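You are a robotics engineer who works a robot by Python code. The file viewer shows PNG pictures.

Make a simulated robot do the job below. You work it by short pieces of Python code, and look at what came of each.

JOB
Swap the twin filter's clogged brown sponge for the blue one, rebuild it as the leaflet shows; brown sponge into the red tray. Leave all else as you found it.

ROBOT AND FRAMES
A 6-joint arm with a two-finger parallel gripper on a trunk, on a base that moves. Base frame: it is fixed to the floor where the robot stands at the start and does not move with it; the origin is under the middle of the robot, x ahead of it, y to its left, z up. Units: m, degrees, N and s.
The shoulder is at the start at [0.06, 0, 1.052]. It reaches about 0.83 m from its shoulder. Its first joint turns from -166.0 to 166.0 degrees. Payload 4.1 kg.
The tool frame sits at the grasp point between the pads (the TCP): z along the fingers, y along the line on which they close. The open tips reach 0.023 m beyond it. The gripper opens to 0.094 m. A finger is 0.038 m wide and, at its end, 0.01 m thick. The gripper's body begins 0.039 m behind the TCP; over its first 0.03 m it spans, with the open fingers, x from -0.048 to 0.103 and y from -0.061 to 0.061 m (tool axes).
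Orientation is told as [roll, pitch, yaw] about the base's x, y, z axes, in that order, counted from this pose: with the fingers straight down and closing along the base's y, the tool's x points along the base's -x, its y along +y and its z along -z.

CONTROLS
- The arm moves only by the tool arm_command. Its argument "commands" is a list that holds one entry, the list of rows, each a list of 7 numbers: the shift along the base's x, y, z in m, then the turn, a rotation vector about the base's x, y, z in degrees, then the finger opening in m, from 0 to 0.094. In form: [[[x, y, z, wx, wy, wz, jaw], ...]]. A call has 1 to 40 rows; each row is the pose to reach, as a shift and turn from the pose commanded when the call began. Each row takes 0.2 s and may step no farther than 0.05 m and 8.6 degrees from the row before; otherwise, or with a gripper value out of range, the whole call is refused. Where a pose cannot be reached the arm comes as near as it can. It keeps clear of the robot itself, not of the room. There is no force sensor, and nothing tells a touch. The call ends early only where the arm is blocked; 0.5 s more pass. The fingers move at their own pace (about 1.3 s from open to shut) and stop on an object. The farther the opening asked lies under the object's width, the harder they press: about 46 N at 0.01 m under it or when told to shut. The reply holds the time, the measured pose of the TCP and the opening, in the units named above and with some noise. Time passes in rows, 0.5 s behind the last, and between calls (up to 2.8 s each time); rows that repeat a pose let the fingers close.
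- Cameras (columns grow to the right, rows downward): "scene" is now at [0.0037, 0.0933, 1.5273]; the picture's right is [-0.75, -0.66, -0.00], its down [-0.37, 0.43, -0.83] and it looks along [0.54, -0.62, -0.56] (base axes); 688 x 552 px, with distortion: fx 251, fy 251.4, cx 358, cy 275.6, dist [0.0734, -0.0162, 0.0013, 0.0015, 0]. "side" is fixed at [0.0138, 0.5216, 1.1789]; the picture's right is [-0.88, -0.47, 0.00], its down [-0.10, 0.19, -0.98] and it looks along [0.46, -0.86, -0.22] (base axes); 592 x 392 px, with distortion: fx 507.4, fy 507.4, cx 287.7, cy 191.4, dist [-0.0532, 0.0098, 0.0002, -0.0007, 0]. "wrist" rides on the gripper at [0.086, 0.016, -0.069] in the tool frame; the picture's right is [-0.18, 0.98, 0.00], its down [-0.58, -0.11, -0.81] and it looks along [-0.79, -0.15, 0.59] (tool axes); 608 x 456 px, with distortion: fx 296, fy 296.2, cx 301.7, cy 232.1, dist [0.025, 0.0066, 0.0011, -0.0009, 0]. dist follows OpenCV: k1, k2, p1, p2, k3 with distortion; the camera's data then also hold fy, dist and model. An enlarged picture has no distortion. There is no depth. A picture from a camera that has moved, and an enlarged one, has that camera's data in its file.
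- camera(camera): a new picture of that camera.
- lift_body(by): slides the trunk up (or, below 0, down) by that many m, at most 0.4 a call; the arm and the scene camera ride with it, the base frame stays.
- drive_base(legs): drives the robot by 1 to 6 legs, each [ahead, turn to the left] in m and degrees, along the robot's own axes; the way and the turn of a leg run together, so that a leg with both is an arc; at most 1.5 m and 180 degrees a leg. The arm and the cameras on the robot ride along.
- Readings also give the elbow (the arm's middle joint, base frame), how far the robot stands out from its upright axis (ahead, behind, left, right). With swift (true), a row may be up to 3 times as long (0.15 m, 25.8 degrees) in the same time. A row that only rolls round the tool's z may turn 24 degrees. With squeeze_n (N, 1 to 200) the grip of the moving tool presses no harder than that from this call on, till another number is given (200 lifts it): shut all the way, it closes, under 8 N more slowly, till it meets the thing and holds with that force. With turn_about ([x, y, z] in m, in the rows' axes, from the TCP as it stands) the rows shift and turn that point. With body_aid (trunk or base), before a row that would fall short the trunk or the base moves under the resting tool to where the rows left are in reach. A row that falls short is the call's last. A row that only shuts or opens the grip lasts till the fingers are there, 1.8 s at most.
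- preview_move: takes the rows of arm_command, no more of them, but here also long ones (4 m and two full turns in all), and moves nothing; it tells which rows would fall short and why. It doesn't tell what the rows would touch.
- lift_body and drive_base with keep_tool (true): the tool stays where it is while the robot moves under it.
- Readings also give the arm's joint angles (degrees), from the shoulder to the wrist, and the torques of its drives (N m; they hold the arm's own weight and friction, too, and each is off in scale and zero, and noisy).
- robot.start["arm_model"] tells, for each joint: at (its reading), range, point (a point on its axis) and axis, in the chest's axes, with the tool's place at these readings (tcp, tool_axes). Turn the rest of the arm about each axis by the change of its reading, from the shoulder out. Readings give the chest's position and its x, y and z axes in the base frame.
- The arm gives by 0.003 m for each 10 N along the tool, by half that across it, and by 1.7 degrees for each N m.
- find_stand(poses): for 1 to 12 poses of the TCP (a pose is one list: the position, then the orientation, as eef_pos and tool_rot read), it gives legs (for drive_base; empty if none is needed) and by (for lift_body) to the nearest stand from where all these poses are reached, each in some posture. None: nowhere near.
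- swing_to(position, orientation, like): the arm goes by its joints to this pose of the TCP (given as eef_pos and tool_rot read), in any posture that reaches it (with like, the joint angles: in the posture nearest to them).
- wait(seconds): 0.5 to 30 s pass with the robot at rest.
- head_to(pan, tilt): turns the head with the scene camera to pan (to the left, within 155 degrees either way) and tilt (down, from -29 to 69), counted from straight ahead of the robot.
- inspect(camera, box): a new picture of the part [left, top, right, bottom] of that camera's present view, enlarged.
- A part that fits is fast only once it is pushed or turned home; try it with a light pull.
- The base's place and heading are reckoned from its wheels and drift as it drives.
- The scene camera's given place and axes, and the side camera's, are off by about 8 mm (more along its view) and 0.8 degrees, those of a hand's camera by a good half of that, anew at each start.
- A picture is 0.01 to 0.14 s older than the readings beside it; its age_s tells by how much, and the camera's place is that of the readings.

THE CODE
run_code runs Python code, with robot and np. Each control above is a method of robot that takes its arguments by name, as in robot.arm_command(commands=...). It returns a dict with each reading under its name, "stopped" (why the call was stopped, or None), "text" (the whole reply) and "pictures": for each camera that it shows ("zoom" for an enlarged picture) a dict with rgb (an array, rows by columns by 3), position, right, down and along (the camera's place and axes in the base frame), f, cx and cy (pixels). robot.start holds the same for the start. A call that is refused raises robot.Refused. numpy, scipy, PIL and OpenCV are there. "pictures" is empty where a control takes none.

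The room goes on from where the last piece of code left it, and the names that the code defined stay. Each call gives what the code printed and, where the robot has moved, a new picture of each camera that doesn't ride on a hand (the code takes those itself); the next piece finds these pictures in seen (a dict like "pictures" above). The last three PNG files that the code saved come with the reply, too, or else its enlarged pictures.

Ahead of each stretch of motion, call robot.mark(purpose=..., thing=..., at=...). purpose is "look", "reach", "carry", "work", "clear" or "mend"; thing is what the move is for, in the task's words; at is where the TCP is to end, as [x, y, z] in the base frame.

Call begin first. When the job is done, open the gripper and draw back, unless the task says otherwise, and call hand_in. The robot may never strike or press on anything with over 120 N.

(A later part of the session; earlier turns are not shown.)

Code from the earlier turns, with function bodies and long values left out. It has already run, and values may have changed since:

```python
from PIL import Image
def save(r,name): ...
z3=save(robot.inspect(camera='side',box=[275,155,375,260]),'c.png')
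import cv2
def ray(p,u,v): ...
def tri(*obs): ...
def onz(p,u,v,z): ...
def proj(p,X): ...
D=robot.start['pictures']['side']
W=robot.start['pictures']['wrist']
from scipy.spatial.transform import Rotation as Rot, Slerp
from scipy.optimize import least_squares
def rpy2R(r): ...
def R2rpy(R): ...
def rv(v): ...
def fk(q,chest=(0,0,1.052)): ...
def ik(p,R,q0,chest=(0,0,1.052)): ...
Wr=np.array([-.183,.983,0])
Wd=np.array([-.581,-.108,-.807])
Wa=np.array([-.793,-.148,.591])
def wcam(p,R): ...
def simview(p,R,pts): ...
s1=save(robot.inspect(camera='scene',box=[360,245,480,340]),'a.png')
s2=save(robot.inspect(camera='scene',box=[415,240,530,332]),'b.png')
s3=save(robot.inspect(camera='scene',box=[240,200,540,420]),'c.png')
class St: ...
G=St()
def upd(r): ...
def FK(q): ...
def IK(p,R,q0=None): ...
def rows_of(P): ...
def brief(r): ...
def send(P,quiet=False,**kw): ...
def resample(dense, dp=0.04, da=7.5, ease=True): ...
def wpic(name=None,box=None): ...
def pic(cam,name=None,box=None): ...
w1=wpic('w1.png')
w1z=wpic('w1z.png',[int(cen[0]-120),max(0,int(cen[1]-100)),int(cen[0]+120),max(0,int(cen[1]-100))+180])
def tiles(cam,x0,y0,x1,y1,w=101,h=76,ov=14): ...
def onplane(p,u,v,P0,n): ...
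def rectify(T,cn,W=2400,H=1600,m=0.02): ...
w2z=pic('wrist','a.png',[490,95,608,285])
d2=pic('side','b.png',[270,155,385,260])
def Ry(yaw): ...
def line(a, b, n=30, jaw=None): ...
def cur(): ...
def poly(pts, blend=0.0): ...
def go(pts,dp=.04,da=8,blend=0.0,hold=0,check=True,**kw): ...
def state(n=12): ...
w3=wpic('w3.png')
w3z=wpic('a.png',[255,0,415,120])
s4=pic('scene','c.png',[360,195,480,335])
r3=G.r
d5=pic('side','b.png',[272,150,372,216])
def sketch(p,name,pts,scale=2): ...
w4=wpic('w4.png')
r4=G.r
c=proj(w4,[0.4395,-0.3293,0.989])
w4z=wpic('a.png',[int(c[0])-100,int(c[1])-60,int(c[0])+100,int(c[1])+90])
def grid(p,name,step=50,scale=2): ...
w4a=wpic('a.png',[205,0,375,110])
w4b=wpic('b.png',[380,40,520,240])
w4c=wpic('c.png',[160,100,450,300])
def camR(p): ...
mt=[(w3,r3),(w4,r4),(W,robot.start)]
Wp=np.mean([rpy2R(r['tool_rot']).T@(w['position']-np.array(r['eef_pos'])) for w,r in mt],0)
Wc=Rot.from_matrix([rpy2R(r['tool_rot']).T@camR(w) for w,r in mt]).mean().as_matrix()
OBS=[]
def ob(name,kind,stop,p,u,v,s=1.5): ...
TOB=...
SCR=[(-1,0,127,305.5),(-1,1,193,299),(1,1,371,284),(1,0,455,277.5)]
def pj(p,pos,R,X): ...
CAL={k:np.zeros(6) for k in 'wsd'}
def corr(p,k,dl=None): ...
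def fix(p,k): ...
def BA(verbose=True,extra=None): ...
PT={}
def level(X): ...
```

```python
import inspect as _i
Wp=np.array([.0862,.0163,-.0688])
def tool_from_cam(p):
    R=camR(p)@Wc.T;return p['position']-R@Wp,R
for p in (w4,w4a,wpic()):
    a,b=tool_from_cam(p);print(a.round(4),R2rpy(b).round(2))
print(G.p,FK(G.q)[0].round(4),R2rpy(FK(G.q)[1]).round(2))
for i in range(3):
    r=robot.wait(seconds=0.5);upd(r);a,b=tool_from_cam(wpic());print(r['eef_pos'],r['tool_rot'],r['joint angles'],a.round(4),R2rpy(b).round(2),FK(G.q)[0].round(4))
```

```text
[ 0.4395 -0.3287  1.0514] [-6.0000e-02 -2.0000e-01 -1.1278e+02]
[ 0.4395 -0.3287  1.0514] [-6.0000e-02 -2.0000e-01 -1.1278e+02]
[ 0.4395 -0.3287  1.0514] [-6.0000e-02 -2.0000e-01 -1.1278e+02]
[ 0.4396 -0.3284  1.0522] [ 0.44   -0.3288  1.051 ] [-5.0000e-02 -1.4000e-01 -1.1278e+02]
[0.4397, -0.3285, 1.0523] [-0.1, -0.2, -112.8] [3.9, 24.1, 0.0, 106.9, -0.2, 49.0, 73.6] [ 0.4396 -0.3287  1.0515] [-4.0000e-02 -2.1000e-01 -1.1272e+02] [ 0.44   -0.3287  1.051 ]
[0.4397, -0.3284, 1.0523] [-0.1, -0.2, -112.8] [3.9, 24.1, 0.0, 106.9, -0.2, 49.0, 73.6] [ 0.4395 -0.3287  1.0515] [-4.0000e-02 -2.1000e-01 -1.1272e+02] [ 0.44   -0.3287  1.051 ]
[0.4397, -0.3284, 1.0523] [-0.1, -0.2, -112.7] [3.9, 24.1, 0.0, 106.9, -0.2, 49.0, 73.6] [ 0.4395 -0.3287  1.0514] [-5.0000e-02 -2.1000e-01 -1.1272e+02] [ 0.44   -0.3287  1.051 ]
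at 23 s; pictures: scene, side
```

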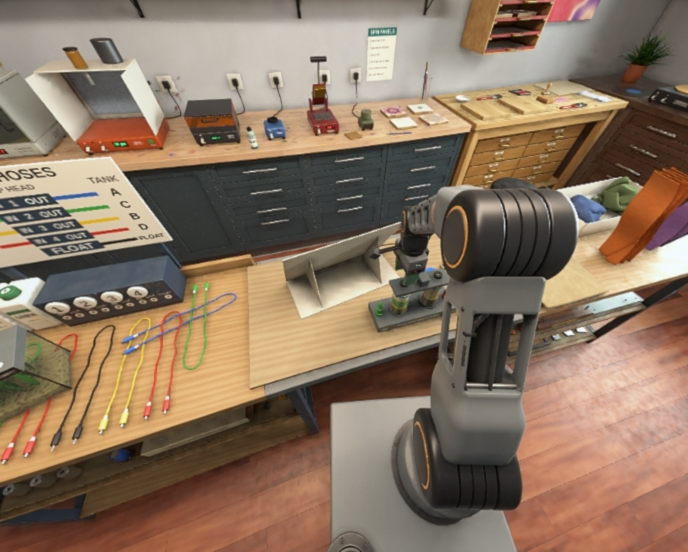

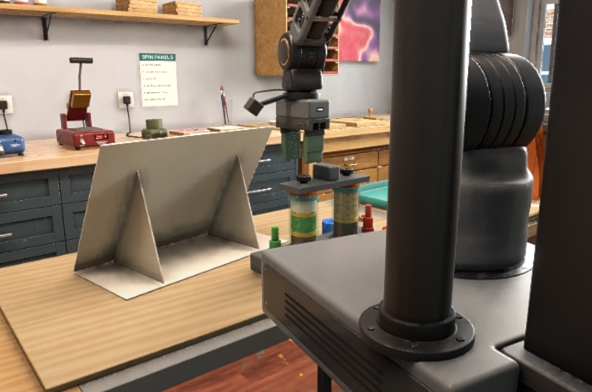

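```python
np.set_printoptions(suppress=True,linewidth=160)
def BA(verbose=True,extra=None):
    names=sorted({o[0] for o in OBS});stops=sorted({o[2] for o in OBS if o[1]=='w'})
    X0=[PT[n] if n in PT else tri(*[(fix(o[3],o[1]),o[4],o[5]) for o in OBS if o[0]==n])[0] for n in names]
    x0=np.r_[CAL['w'],CAL['s'],CAL['d'],np.zeros(6*len(stops)),np.ravel(X0)*1e3,1,25,-47,45,25]
    def un(x):
        i=18+6*len(stops)
        return dict(w=x[:6],s=x[6:12],d=x[12:18]),dict(zip(stops,x[18:i].reshape(-1,6))),dict(zip(names,x[i:i+3*len(names)].reshape(-1,3)*1e-3)),x[-5:]*1e-3
    def f(x):
        c,st,X,e=un(x);res=[]
        for n,k,s,p,u,v,sg in OBS:
            pos,R=corr(p,k,c[k]+(st[s] if k=='w' else 0));res+=list((pj(p,pos,R,X[n])-[u,v])/sg)
        tp=Wp+Wc@c['w'][:3]*1e-3;tR=Wc@rv(c['w'][3:])
        for (a,sgn,op,z),p,u,v,sg in TOB: res+=list((pj(p,tp,tR,np.array([a,sgn*(op/2+e[0]),z]))-[u,v])/sg)
        for sgn,i,u,v in SCR: res+=list((pj(w3,tp,tR,np.array([e[1],sgn*e[3+i],e[2]]))-[u,v])/1.0)
        res+=list(c['w']/[9,9,9,.6,.6,.6])+list(c['s']/[6,6,9,.7,.7,.7])+list(c['d']/[6,6,9,.7,.7,.7])+[(e[0]-.001)/.0007,(e[1]-.025)/.005]
        for s in stops: res+=list(st[s]/([.4,.4,.4,.08,.08,.08] if s not in('w1',) else [1.,1.,1.,.2,.2,.2]))
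        if extra: res+=extra(X)
        return np.array(res)
    s=least_squares(f,x0,loss='soft_l1',f_scale=2);c,st,X,e=un(s.x)
    cov=np.linalg.inv(s.jac.T@s.jac);sd=np.sqrt(np.diag(cov))
    CAL.update(c);PT.update(X)
    if verbose:
        for k in c: print(k,c[k].round(2))
        print('sd w',sd[:6].round(2),'e',e.round(4),'cost',round(s.cost,1),len(s.fun),len(x0))
        for i,n in enumerate(names): print(n,X[n].round(4),sd[18+6*len(stops)+3*i:][:3].round(1))
        rr=s.fun[:2*len(OBS)].reshape(-1,2)
        print([(o[0],o[2],r.round(1)) for o,r in zip(OBS,rr) if np.abs(r).max()>1.5]);print(s.fun[2*len(OBS):2*len(OBS)+20].round(1))
        print({k:v.round(2).tolist() for k,v in st.items()})
BA(extra=level)
ax=PT['nutIN']-PT['nutOUT'];print(np.linalg.norm(ax),np.degrees(np.arctan2(ax[1],ax[0])))
# column heights from the side camera
def zon(p,u,v,c,rad=0):
    o,d=ray(p,u,v);h=np.linalg.norm(d[:2]);t=(np.linalg.norm(np.array(c[:2])-o[:2])-rad)/h;return round(o[2]+d[2]*t,4)
Z=fix(z3,'d')
for n,v,rad in [('cap bot/teal top',156,.029),('teal bot',174,.029),('white bot',215,.025),('grid2 bot',233,.025),('green bot',289,.025),('grid1 bot',307,.025),('teal low top',355,.028),('ring bot',375,.034)]:
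    print(n,zon(Z,215,v,PT['nutIN'],rad))
dist=(PT['nutIN']-Z['position'])@Z['along'];print('mm/px',dist/Z['f']*1e3,'media',(264-168)*dist/Z['f'],'tube',(273.5-159)*dist/Z['f'],'ring',(281-151)*dist/Z['f'])
Z=fix(d5,'d');print('nut',85*dist/Z['f'],'cap',(277-97)*dist/Z['f'],[zon(Z,186,v,PT['nutIN'],r) for v,r in[(160,.013),(188,.013),(201,.008),(277,.028)]])
```

```text
w [ 0.36  6.17 -8.4   0.33  0.02  0.14]
s [ 3.17 -0.1  -3.65  0.11  0.33 -0.66]
d [-0.34 -0.79 -7.19 -0.22 -0.05  0.51]
sd w [0.43 0.65 0.94 0.22 0.14 0.13] e [ 0.0009  0.0272 -0.0485  0.039   0.0214] cost 15.1 161 92
bINfar [ 0.48   -0.3094  0.9823] [0.5 0.4 1.1]
bINfarB [ 0.4802 -0.3092  0.9708] [0.5 0.5 1.3]
bINnear [ 0.4229 -0.2849  0.9824] [0.5 0.5 1.1]
bINnearB [ 0.4228 -0.2849  0.9707] [0.5 0.5 1.2]
bOUTfar [ 0.4035 -0.484   0.9822] [1.1 1.3 1.1]
bOUTnear [ 0.3478 -0.4598  0.9821] [0.9 1.3 1.1]
blue [ 0.4749 -0.5636  0.843 ] [1.  1.6 2.4]
greentip [ 0.4658 -0.2676  0.9082] [1.2 1.6 1.8]
leafNL [ 0.6421 -0.0542  0.8113] [2.2 2.1 2.7]
leafNR [ 0.5433 -0.4631  0.8113] [1.2 1.4 2.7]
nutIN [ 0.4369 -0.3311  0.9972] [0.4 0.4 1. ]
nutOUT [ 0.3914 -0.439   0.9973] [0.7 1.  1. ]
redtip [ 0.3641 -0.5025  0.9086] [1.  1.3 1.5]
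ring1 [ 0.4754 -0.6522  0.8195] [1.3 2.2 2.8]
ring2 [ 0.4474 -0.7176  0.8186] [2.  2.5 3.5]
[('nutIN', 's', array([-0.1, -1.5])), ('bOUTfar', 'w1', array([ 1.5, -0.5])), ('bOUTfar', 's', array([-0.3, -2. ]))]
[ 0.2 -0.4  0.4 -0.2  0.1  0.9 -0.3 -0.1 -0.  -0.1  0.5  0.1  0.1 -0.1 -0.   0.4 -0.   0.   0.  -0.2]
{'w1': [-0.14, -0.09, 0.16, 0.05, -0.03, 0.04], 'w2': [0.03, 0.06, -0.03, -0.02, 0.02, 0.02], 'w3': [-0.15, 0.03, 0.03, 0.01, -0.02, -0.02], 'w4': [-0.12, -0.03, 0.02, 0.0, -0.02, 0.0]}
0.117161956774237 67.13244874939261
cap bot/teal top 0.9622
teal bot 0.9529
white bot 0.9303
grid2 bot 0.9208
green bot 0.8909
grid1 bot 0.8812
teal low top 0.8562
ring bot 0.8474
mm/px 0.5155677110998557 media 0.04949450026558613 tube 0.05903250292093347 ring 0.06702380244298123
nut 0.02766391441333658 cap 0.05858240699294806 [np.float64(0.9972), np.float64(0.988), np.float64(0.9827), np.float64(0.9621)]
at 23 s; pictures: none, as the robot has not moved
```

```python
def tool():
    a,b=tool_from_cam(wpic());return a,b
def rep():
    a,b=tool();print('  tool',a.round(4),R2rpy(b).round(2),'off mm',((a-G.cp)*1e3).round(1));return a,b
def grip(j,n=None,rows=1):
    kw={} if n is None else dict(squeeze_n=n)
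    return send([(G.cp.copy(),G.cR,j)]*rows,**kw)
NI=PT['nutIN'][:2].copy();NO=PT['nutOUT'][:2].copy()
robot.mark(purpose='reach',thing='IN-side nut',at=[*NI,1.008])
go([((NI[0],NI[1]-.0003,1.03),Ry(-113),.045),((NI[0],NI[1]-.0003,1.008),Ry(-113),.042)],dp=.015)
rep()
grip(0,25);rep()
dA=pic('side','a.png',[272,140,372,206]);wA=wpic('b.png',[215,100,385,230])
```

```text
t 23.8 pos [0.4378, -0.3314, 1.0078] rot [0.0, -0.1, -112.7] open 0.0419 stopped None
  q [4.3, 28.9, 0.0, 108.4, -0.2, 42.7, 73.1] tau [0.46, -13.97, -1.18, -4.43, 0.15, 0.1, 0.0] chest [0.0516, -0.0157, 1.1517]
  err mm [ 0.9 -0.  -0.2] deg [-0.09  0.04  0.3 ]
  tool [ 0.4367 -0.3302  1.0083] [  -0.01   -0.18 -112.76] off mm [-0.2  1.2  0.3]
t 25.2 pos [0.4379, -0.3311, 1.0081] rot [0.1, 0.1, -113.0] open 0.0269 stopped None
  q [4.4, 28.9, 0.0, 108.3, 0.1, 42.8, 73.0] tau [1.61, -13.06, -1.15, -4.29, -0.26, 0.63, 0.03] chest [0.0527, -0.0168, 1.1523]
  err mm [1.  0.3 0.1] deg [ 0.05 -0.13 -0.  ]
  tool [ 0.4359 -0.3313  1.0071] [  -0.     -0.06 -112.82] off mm [-1.   0.1 -0.9]
at 25 s; pictures: scene, side, a.png, b.png
```

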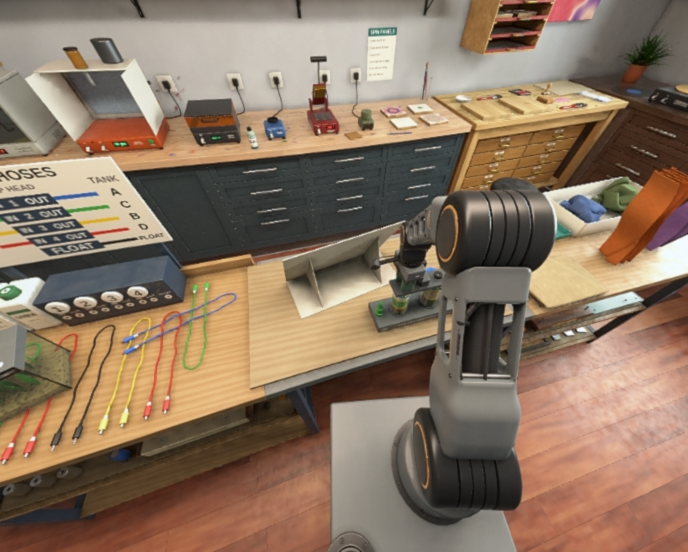

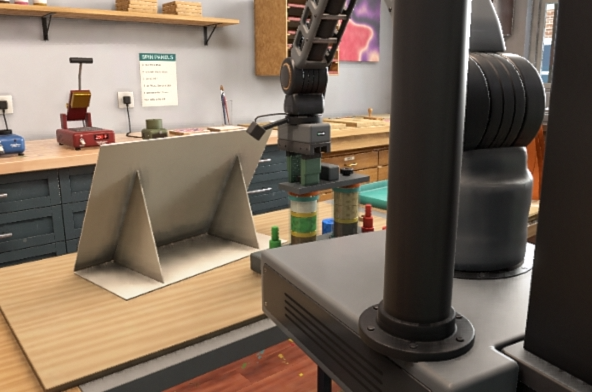

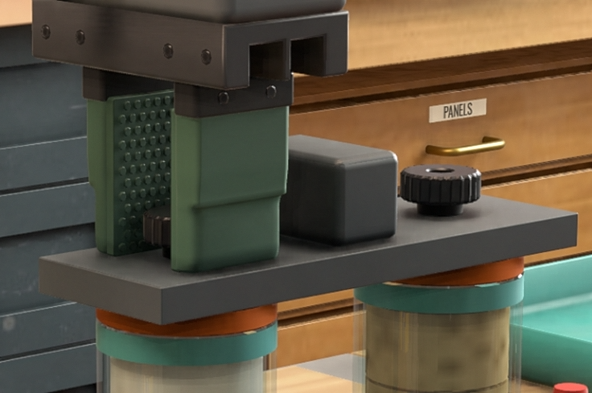

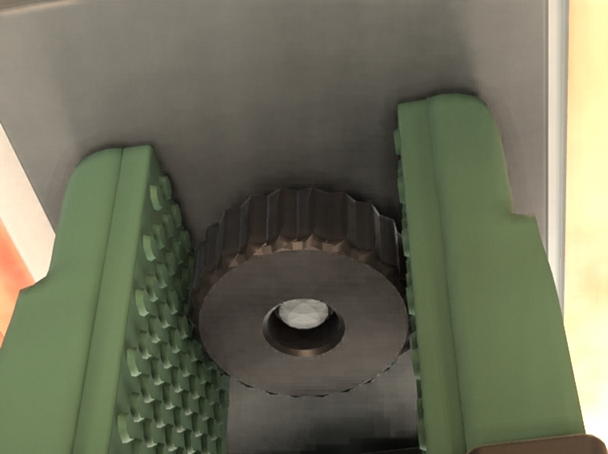

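```python
def toolcam(p):
    q=dict(p);tp=Wp+Wc@CAL['w'][:3]*1e-3;tR=Wc@rv(CAL['w'][3:]);q.update(position=tp,right=tR[:,0],down=tR[:,1],along=tR[:,2]);return q
print(onz(toolcam(wA),303,326,1.008-0.9972))
robot.mark(purpose='work',thing='IN-side nut',at=[*NI,1.009])
p0=G.cp.copy()
send([(p0+[0,0,.0002*k],Ry(-113+15*k),0) for k in (1,2,3,4)]);rep()
dB=pic('side','a.png',[272,140,372,206]);wB=wpic('b.png',[215,100,385,230])
```

```text
[-0.0016 -0.0005  0.0108]
t 26.4 pos [0.4378, -0.3311, 1.0083] rot [0.2, 0.0, -53.2] open 0.0269 stopped None
  q [4.5, 28.9, 0.0, 108.3, 0.4, 42.7, 13.0] tau [3.05, -13.69, -1.33, -3.98, -0.56, 0.43, 0.02] chest [0.0528, -0.0165, 1.1523]
  err mm [ 0.9  0.3 -0.5] deg [ 0.12 -0.16 -0.2 ]
  tool [ 0.4372 -0.3309  1.0072] [  0.31  -0.07 -53.23] off mm [ 0.3  0.4 -1.6]
at 26 s; pictures: scene, side, a.png, b.png
```

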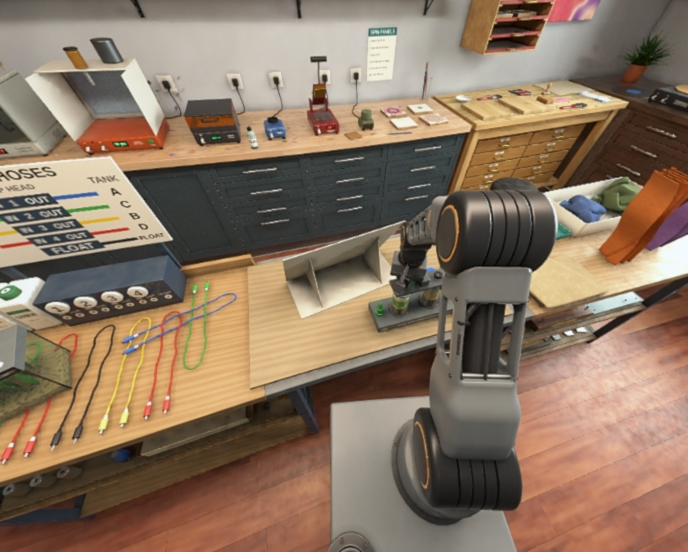

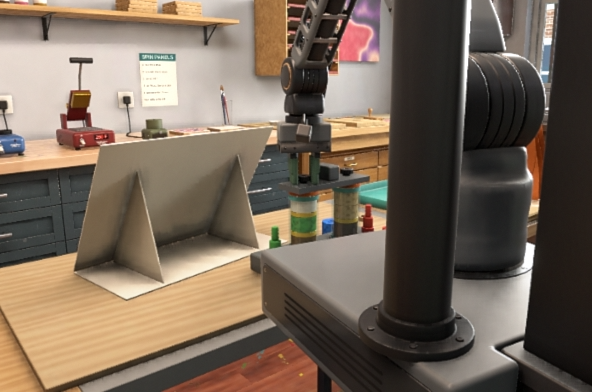

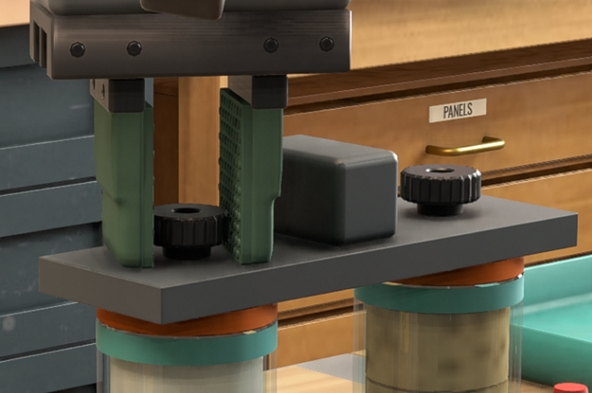

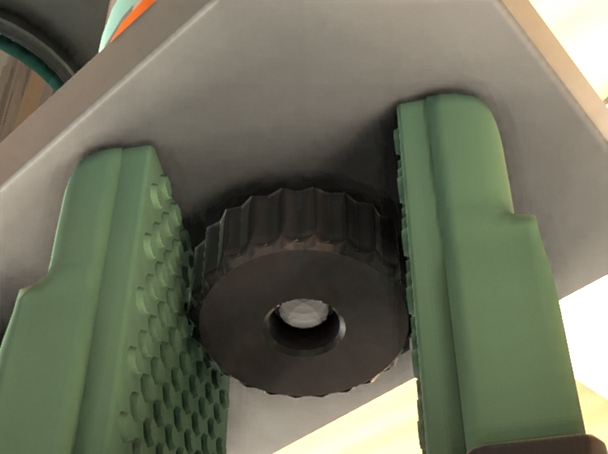

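```python
p0=G.cp.copy()+[-.0005,-.0008,0]
send([(p0+[0,0,.002*k],G.cR,0) for k in (1,2)]);rep()
dC=pic('side','a.png',[272,140,372,206]);wC=wpic('b.png',[215,100,385,230])
```

```text
t 27.1 pos [0.4378, -0.3311, 1.0083] rot [0.2, 0.1, -53.2] open 0.0269 stopped None
  q [4.6, 28.8, 0.0, 108.4, 0.5, 42.9, 12.8] tau [4.1, -20.02, -1.07, -7.46, -0.77, 0.56, 0.01] chest [0.0533, -0.0162, 1.1521]
  err mm [ 1.4  1.1 -4.5] deg [ 0.2 -0.1 -0.2]
  tool [ 0.4361 -0.3302  1.0088] [  0.27   0.06 -53.2 ] off mm [-0.3  1.9 -4. ]
at 27 s; pictures: scene, side, a.png, b.png
```

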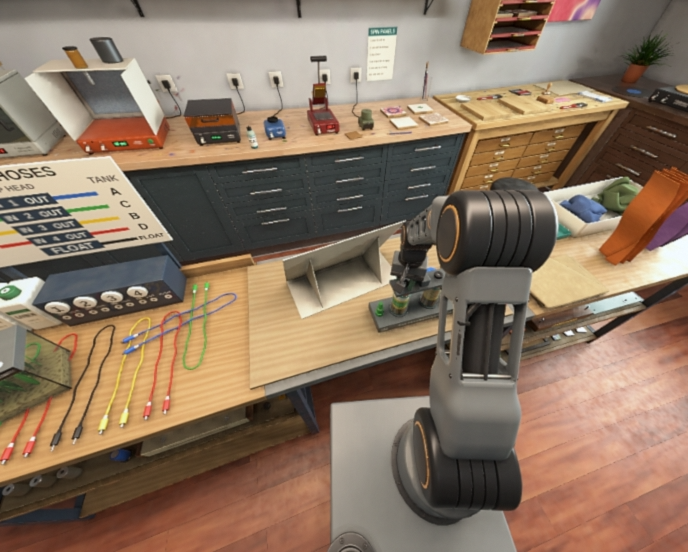

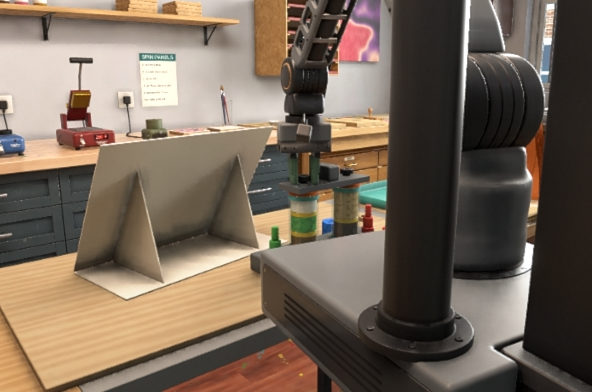

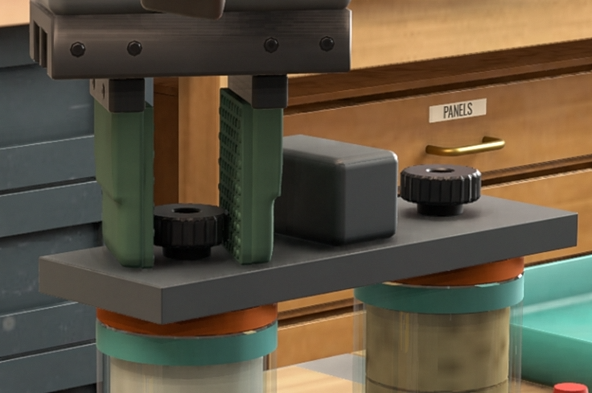

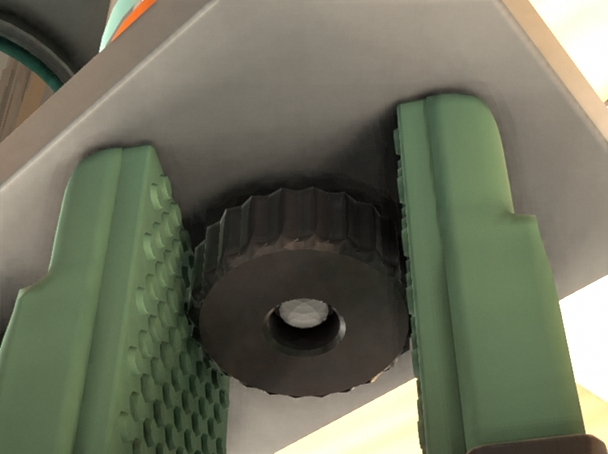

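```python
def crop(p,x0,y0,x1,y1,s=6,g=1.0):
    im=p['rgb'][int(y0):int(y1),int(x0):int(x1)].astype(float)/255
    return (cv2.resize(im,None,fx=s,fy=s,interpolation=cv2.INTER_CUBIC).clip(0,1)**g*255).astype(np.uint8)
print(d5['cx'],d5['cy'],dB['cx'],dB['cy'],d5['f'],dB['f'])
oy=dB['cy']-d5['cy']
Image.fromarray(np.hstack([crop(d5,135,round(135),240,round(135)+80,5,.5),crop(dB,135,round(135+oy),240,round(135+oy)+80,5,.5),crop(dC,135,round(135+oy),240,round(135+oy)+80,5,.5)])).save('a.png')
Image.fromarray(np.hstack([crop(p,250,280,360,370,5,.6) for p in (wA,wB,wC)])).save('b.png')
print(oy)
for p in (wA,wB,wC):
    g=p['rgb'][290:345,270:340].astype(float).mean(2);m=g>g.max()*.6
    ys,xs=np.nonzero(m);print(xs.mean(),ys.mean(),m.sum(),[round(x) for x in g[:,33]][3:50])
```

```text
92.8 246.0 92.8 305.0 2996.7 2996.7
59.0
32.72428694900605 22.398444252376837 1157 [63, 63, 62, 65, 62, 81, 111, 121, 115, 124, 147, 149, 146, 140, 142, 141, 141, 142, 141, 139, 143, 162, 167, 164, 161, 166, 163, 162, 167, 167, 161, 149, 142, 137, 141, 92, 30, 11, 11, 12, 12, 13, 12, 12, 12, 13, 19]
33.294285714285714 22.32857142857143 1050 [42, 43, 42, 43, 40, 55, 92, 85, 80, 87, 113, 112, 109, 116, 117, 115, 112, 110, 108, 104, 113, 125, 132, 130, 129, 129, 126, 131, 135, 129, 119, 111, 104, 101, 79, 32, 1, 1, 1, 2, 5, 4, 5, 4, 5, 11, 14]
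33.47422680412371 22.071227741330834 1067 [43, 44, 45, 42, 46, 69, 85, 84, 80, 93, 112, 112, 108, 116, 117, 115, 113, 110, 109, 105, 113, 131, 132, 129, 127, 131, 124, 130, 135, 126, 117, 111, 105, 102, 78, 31, 1, 2, 3, 2, 4, 4, 4, 3, 6, 11, 15]
at 27 s; pictures: a.png, b.png
```

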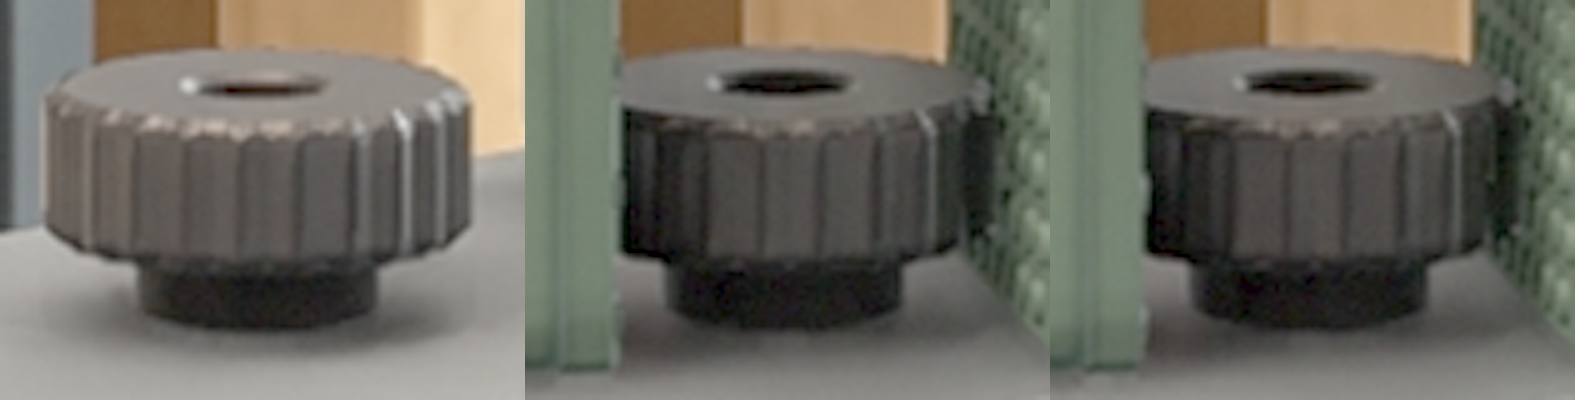

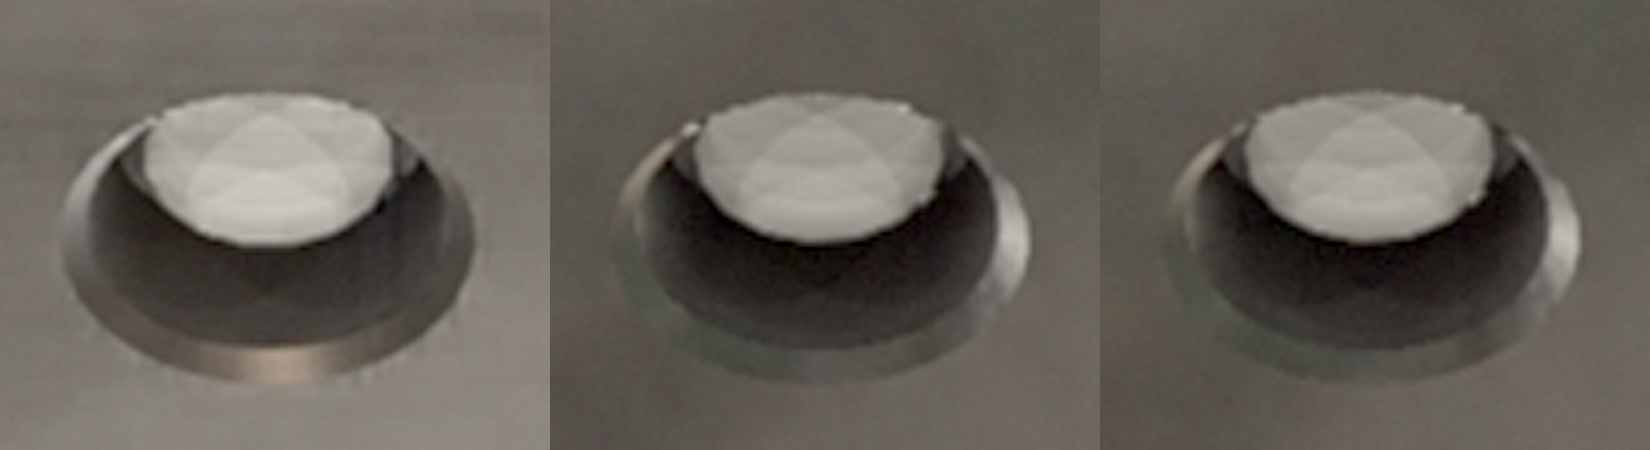

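```python
pa=G.cp.copy();pb=np.array([0.4373,-0.3309,1.0105])
send([(pb,Ry(-53+176*k/8),0) for k in range(1,9)]);rep()
dD=pic('side','a.png',[272,140,372,206]);wD=wpic('b.png',[215,100,385,230])
Image.fromarray(np.hstack([crop(p,250,280,360,370,5,.6) for p in (wA,wC,wD)])).save('c.png')
```

```text
Traceback (most recent call last):
  File "code28", line 2, in <module>
    send([(pb,Ry(-53+176*k/8),0) for k in range(1,9)]);rep()
    ~~~~^^^^^^^^^^^^^^^^^^^^^^^^^^^^^^^^^^^^^^^^^^^^^^
  File "code9", line 19, in send
    r=robot.arm_command(commands=[rows_of(Q)],**kw);upd(r)
Refused: row 1 steps farther than a row can; nothing moved
at 27 s; pictures: scene, side
```

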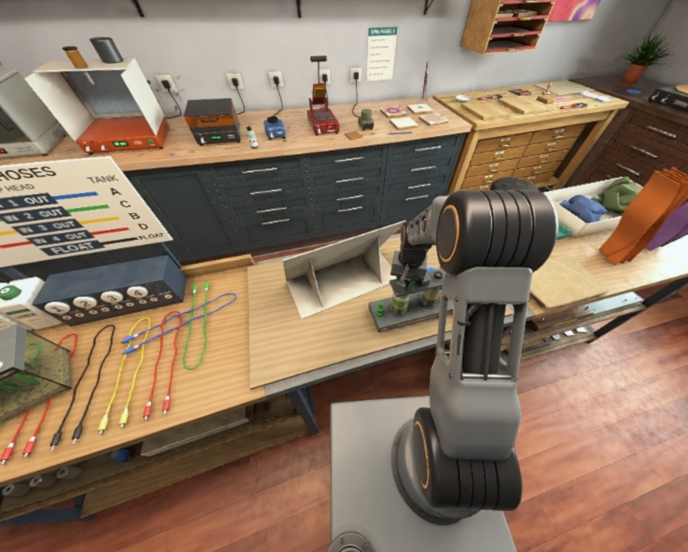

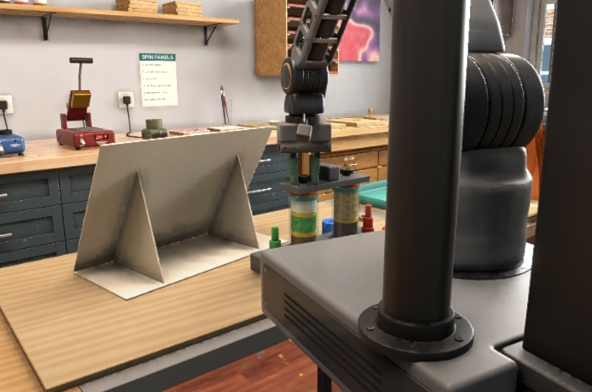

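```python
send([(pb,Ry(-45),0)]+[(pb,Ry(-45+168*k/8),0) for k in range(1,9)]);rep()
dD=pic('side','a.png',[272,140,372,206]);wD=wpic('b.png',[215,100,385,230])
Image.fromarray(np.hstack([crop(p,250,280,360,370,5,.6) for p in (wA,wC,wD)])).save('c.png')
```

```text
t 29.4 pos [0.4371, -0.3318, 1.0096] rot [0.2, 0.1, 123.1] open 0.0269 stopped None
  q [4.3, 28.7, 0.0, 108.3, -0.2, 42.9, -162.7] tau [1.7, -17.31, -1.16, -6.07, -0.08, 0.61, -0.02] chest [0.0531, -0.0159, 1.1521]
  err mm [-0.2 -0.9 -0.9] deg [-0.19  0.11  0.1 ]
  tool [ 0.4377 -0.3327  1.0087] [  0.11   0.01 123.13] off mm [ 0.4 -1.8 -1.8]
at 29 s; pictures: scene, side, a.png, b.png, c.png
```

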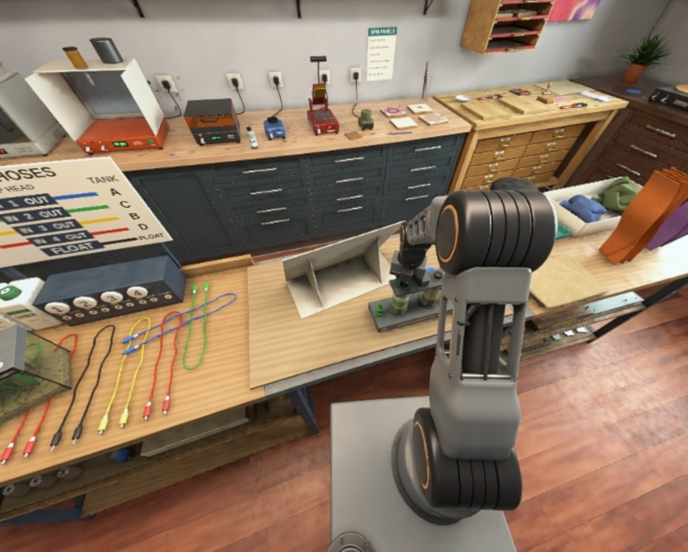

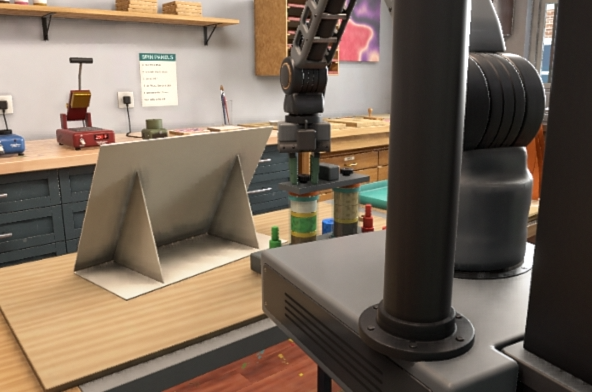

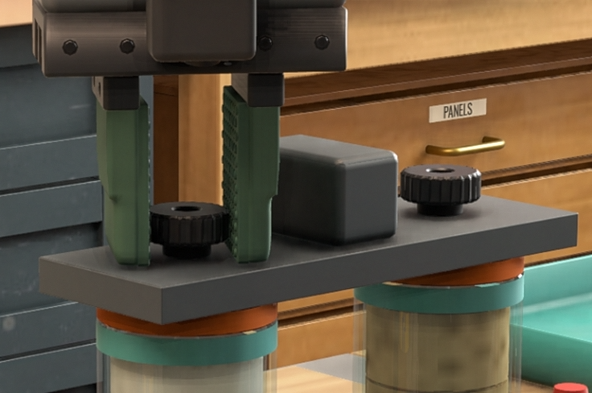

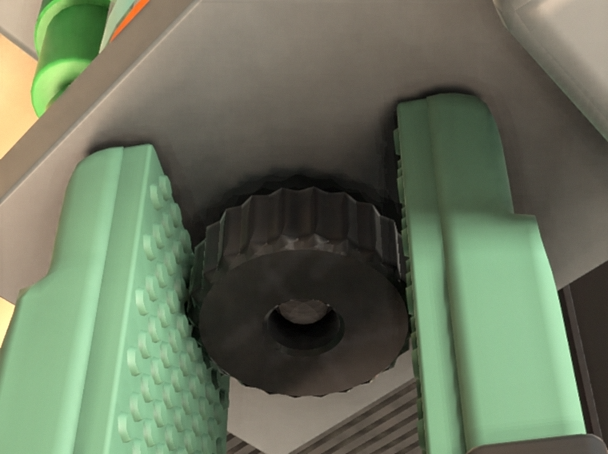

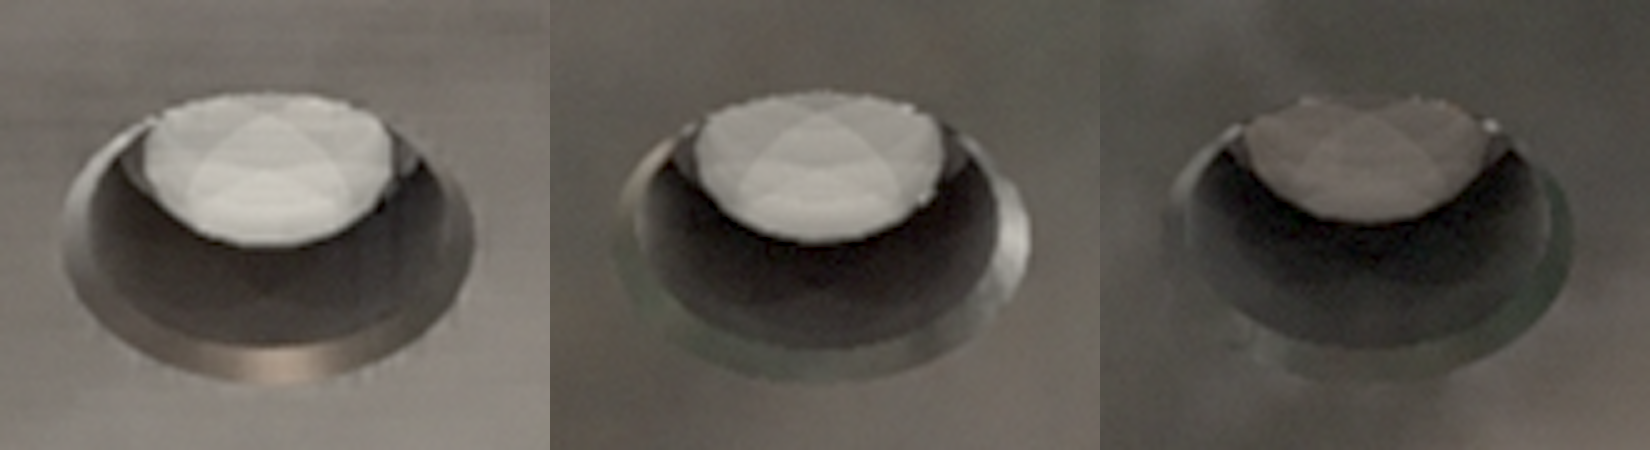

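```python
def roll(total,dz=0.0,jaw=None,pre=None,post=None,step=23.8,**kw):
    # pure roll about the vertical by total degrees (positive: anticlockwise from above)
    jaw=G.cj if jaw is None else jaw
    n=int(np.ceil(abs(total)/step));rows=[]
    if pre is not None: rows.append([0,0,0,0,0,0,pre])
    rows+=[[0,0,dz*k/n,0,0,total*k/n,jaw] for k in range(1,n+1)]
    if post is not None: rows.append([0,0,dz,0,0,total,post])
    r=robot.arm_command(commands=[[list(map(float,x)) for x in rows]],**kw);upd(r)
    if r['stopped']:
        print(r['text']);G.cp=G.p.copy();G.cR=G.R.copy();G.cj=jaw;raise RuntimeError('stopped')
    G.cp=G.cp+[0,0,dz];G.cR=rv([0,0,total])@G.cR;G.cj=rows[-1][6];brief(r);return r
robot.mark(purpose='work',thing='IN-side nut',at=[*NI,1.011])
roll(-327,dz=-.0015,jaw=.036,pre=.036,post=0)
roll(330,dz=.003,jaw=0)
dE=pic('side','a.png',[272,140,372,206]);wE=wpic('b.png',[215,100,385,230]);print(G.cp)
```

```text
t 34.2 pos [0.4367, -0.3318, 1.0083] rot [0.0, 0.0, 156.0] open 0.0269 stopped None
  q [4.3, 28.8, 0.0, 108.5, -0.2, 42.8, 164.4] tau [0.24, -15.28, -1.25, -5.65, 0.17, 0.07, 0.01] chest [0.0526, -0.0155, 1.1521]
t 37.7 pos [0.4376, -0.3312, 1.0098] rot [0.2, -0.3, 126.3] open 0.027 stopped None
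  q [4.4, 28.7, 0.0, 108.3, 0.1, 43.3, -166.1] tau [2.13, -18.19, -0.85, -7.81, -0.19, -0.13, -0.03] chest [0.0529, -0.0155, 1.1521]
[ 0.4373 -0.3309  1.012 ]
at 38 s; pictures: scene, side, a.png, b.png
```

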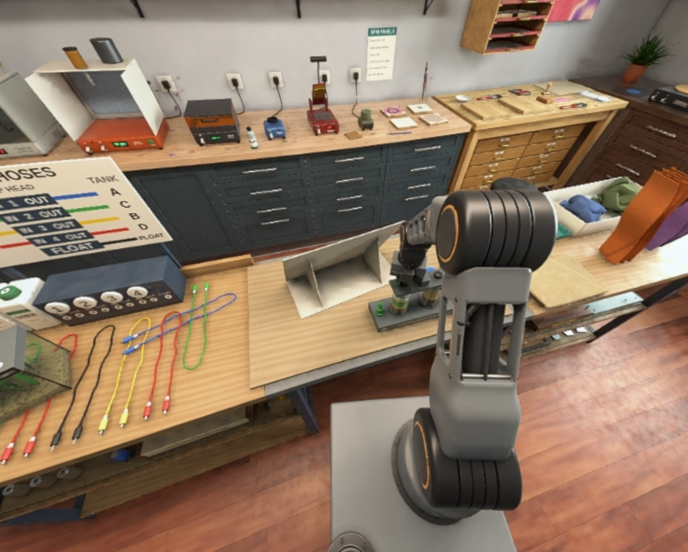

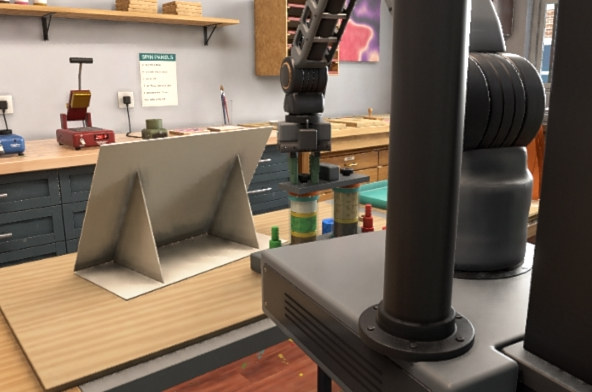

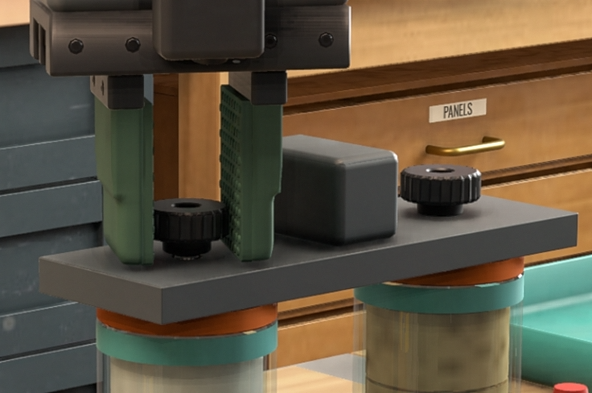

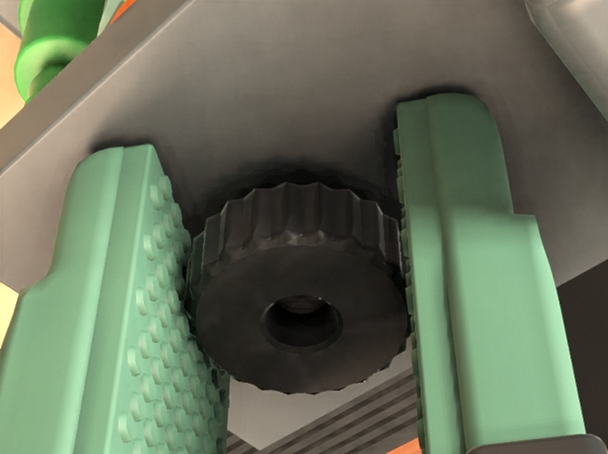

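```python
def gray(p): return cv2.cvtColor(p['rgb'],cv2.COLOR_RGB2GRAY).astype(np.float32)
def shift(pa,pb,box,m=25):
    x0,y0,x1,y1=box;A=gray(pa)[y0:y1,x0:x1];B=gray(pb);X0=max(0,x0-m);Y0=max(0,y0-m)
    c=cv2.matchTemplate(B[Y0:y1+m,X0:x1+m],A,cv2.TM_CCOEFF_NORMED);j,i=np.unravel_index(c.argmax(),c.shape)
    def sp(a,b,cc): return 0.5*(a-cc)/(a-2*b+cc)
    di=sp(*c[j,i-1:i+2]) if 0<i<c.shape[1]-1 else 0;dj=sp(*c[j-1:j+2,i]) if 0<j<c.shape[0]-1 else 0
    return np.array([X0+i+di-x0,Y0+j+dj-y0]).round(2),round(float(c.max()),3)
prev=dE;turnsIN=566
for k in range(3):
    roll(-330,dz=-.0021,jaw=.036,pre=.036,post=0);z0=G.p[2]
    roll(330,dz=.0033,jaw=0);turnsIN+=330
    d=pic('side','a.png',[272,140,372,206]);s,c=shift(prev,d,(162,185,214,225));prev=d
    print(turnsIN,'rise mm',-s[1]*.325,c,'eef',round((G.p[2]-z0)*1e3,1))
    if -s[1]*.325>1.9 or -s[1]*.325<.5: break
wE=wpic('b.png',[215,100,385,230])
```

```text
t 42.5 pos [0.4387, -0.3321, 1.011] rot [0.0, 0.0, 156.1] open 0.027 stopped None
  q [4.4, 28.6, 0.0, 108.3, -0.2, 43.0, 164.2] tau [2.14, -15.27, -0.78, -5.74, -0.23, 0.14, 0.03] chest [0.0522, -0.0164, 1.1518]
t 45.9 pos [0.4383, -0.3312, 1.0112] rot [-0.1, 0.1, 126.3] open 0.027 stopped None
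  q [4.4, 28.4, 0.0, 108.3, 0.0, 43.2, -166.1] tau [0.87, -16.96, -1.0, -5.25, 0.05, 0.74, -0.04] chest [0.0524, -0.0166, 1.1524]
896 rise mm 1.1440000000000001 0.982 eef 0.2
t 50.6 pos [0.4375, -0.3312, 1.0116] rot [0.1, 0.2, 155.9] open 0.0269 stopped None
  q [4.4, 28.3, 0.0, 108.5, -0.1, 42.9, 164.3] tau [0.39, -15.31, -0.85, -5.76, 0.02, 0.03, 0.0] chest [0.0519, -0.0162, 1.1524]
t 54.0 pos [0.438, -0.3299, 1.0127] rot [0.1, -0.1, 126.3] open 0.0268 stopped None
  q [4.3, 28.3, 0.0, 108.3, 0.0, 43.5, -166.0] tau [2.38, -17.17, -1.03, -6.88, -0.17, 0.06, -0.02] chest [0.0524, -0.0162, 1.1524]
1226 rise mm 1.1375 0.976 eef 1.1
t 58.5 pos [0.4361, -0.3309, 1.012] rot [0.2, -0.1, 155.8] open 0.027 stopped None
  q [4.4, 28.4, 0.0, 108.2, -0.2, 43.5, 164.5] tau [2.53, -15.51, -1.12, -5.31, -0.24, -0.02, 0.04] chest [0.0515, -0.0172, 1.1517]
t 61.8 pos [0.4375, -0.3314, 1.016] rot [0.0, 0.0, 125.9] open 0.027 stopped None
  q [4.5, 27.9, 0.0, 108.3, 0.2, 43.8, -166.0] tau [0.98, -15.91, -0.91, -5.4, 0.07, -0.01, 0.09] chest [0.0515, -0.0174, 1.1516]
1556 rise mm 3.5425000000000004 0.976 eef 4.0
at 62 s; pictures: scene, side, a.png, b.png
```

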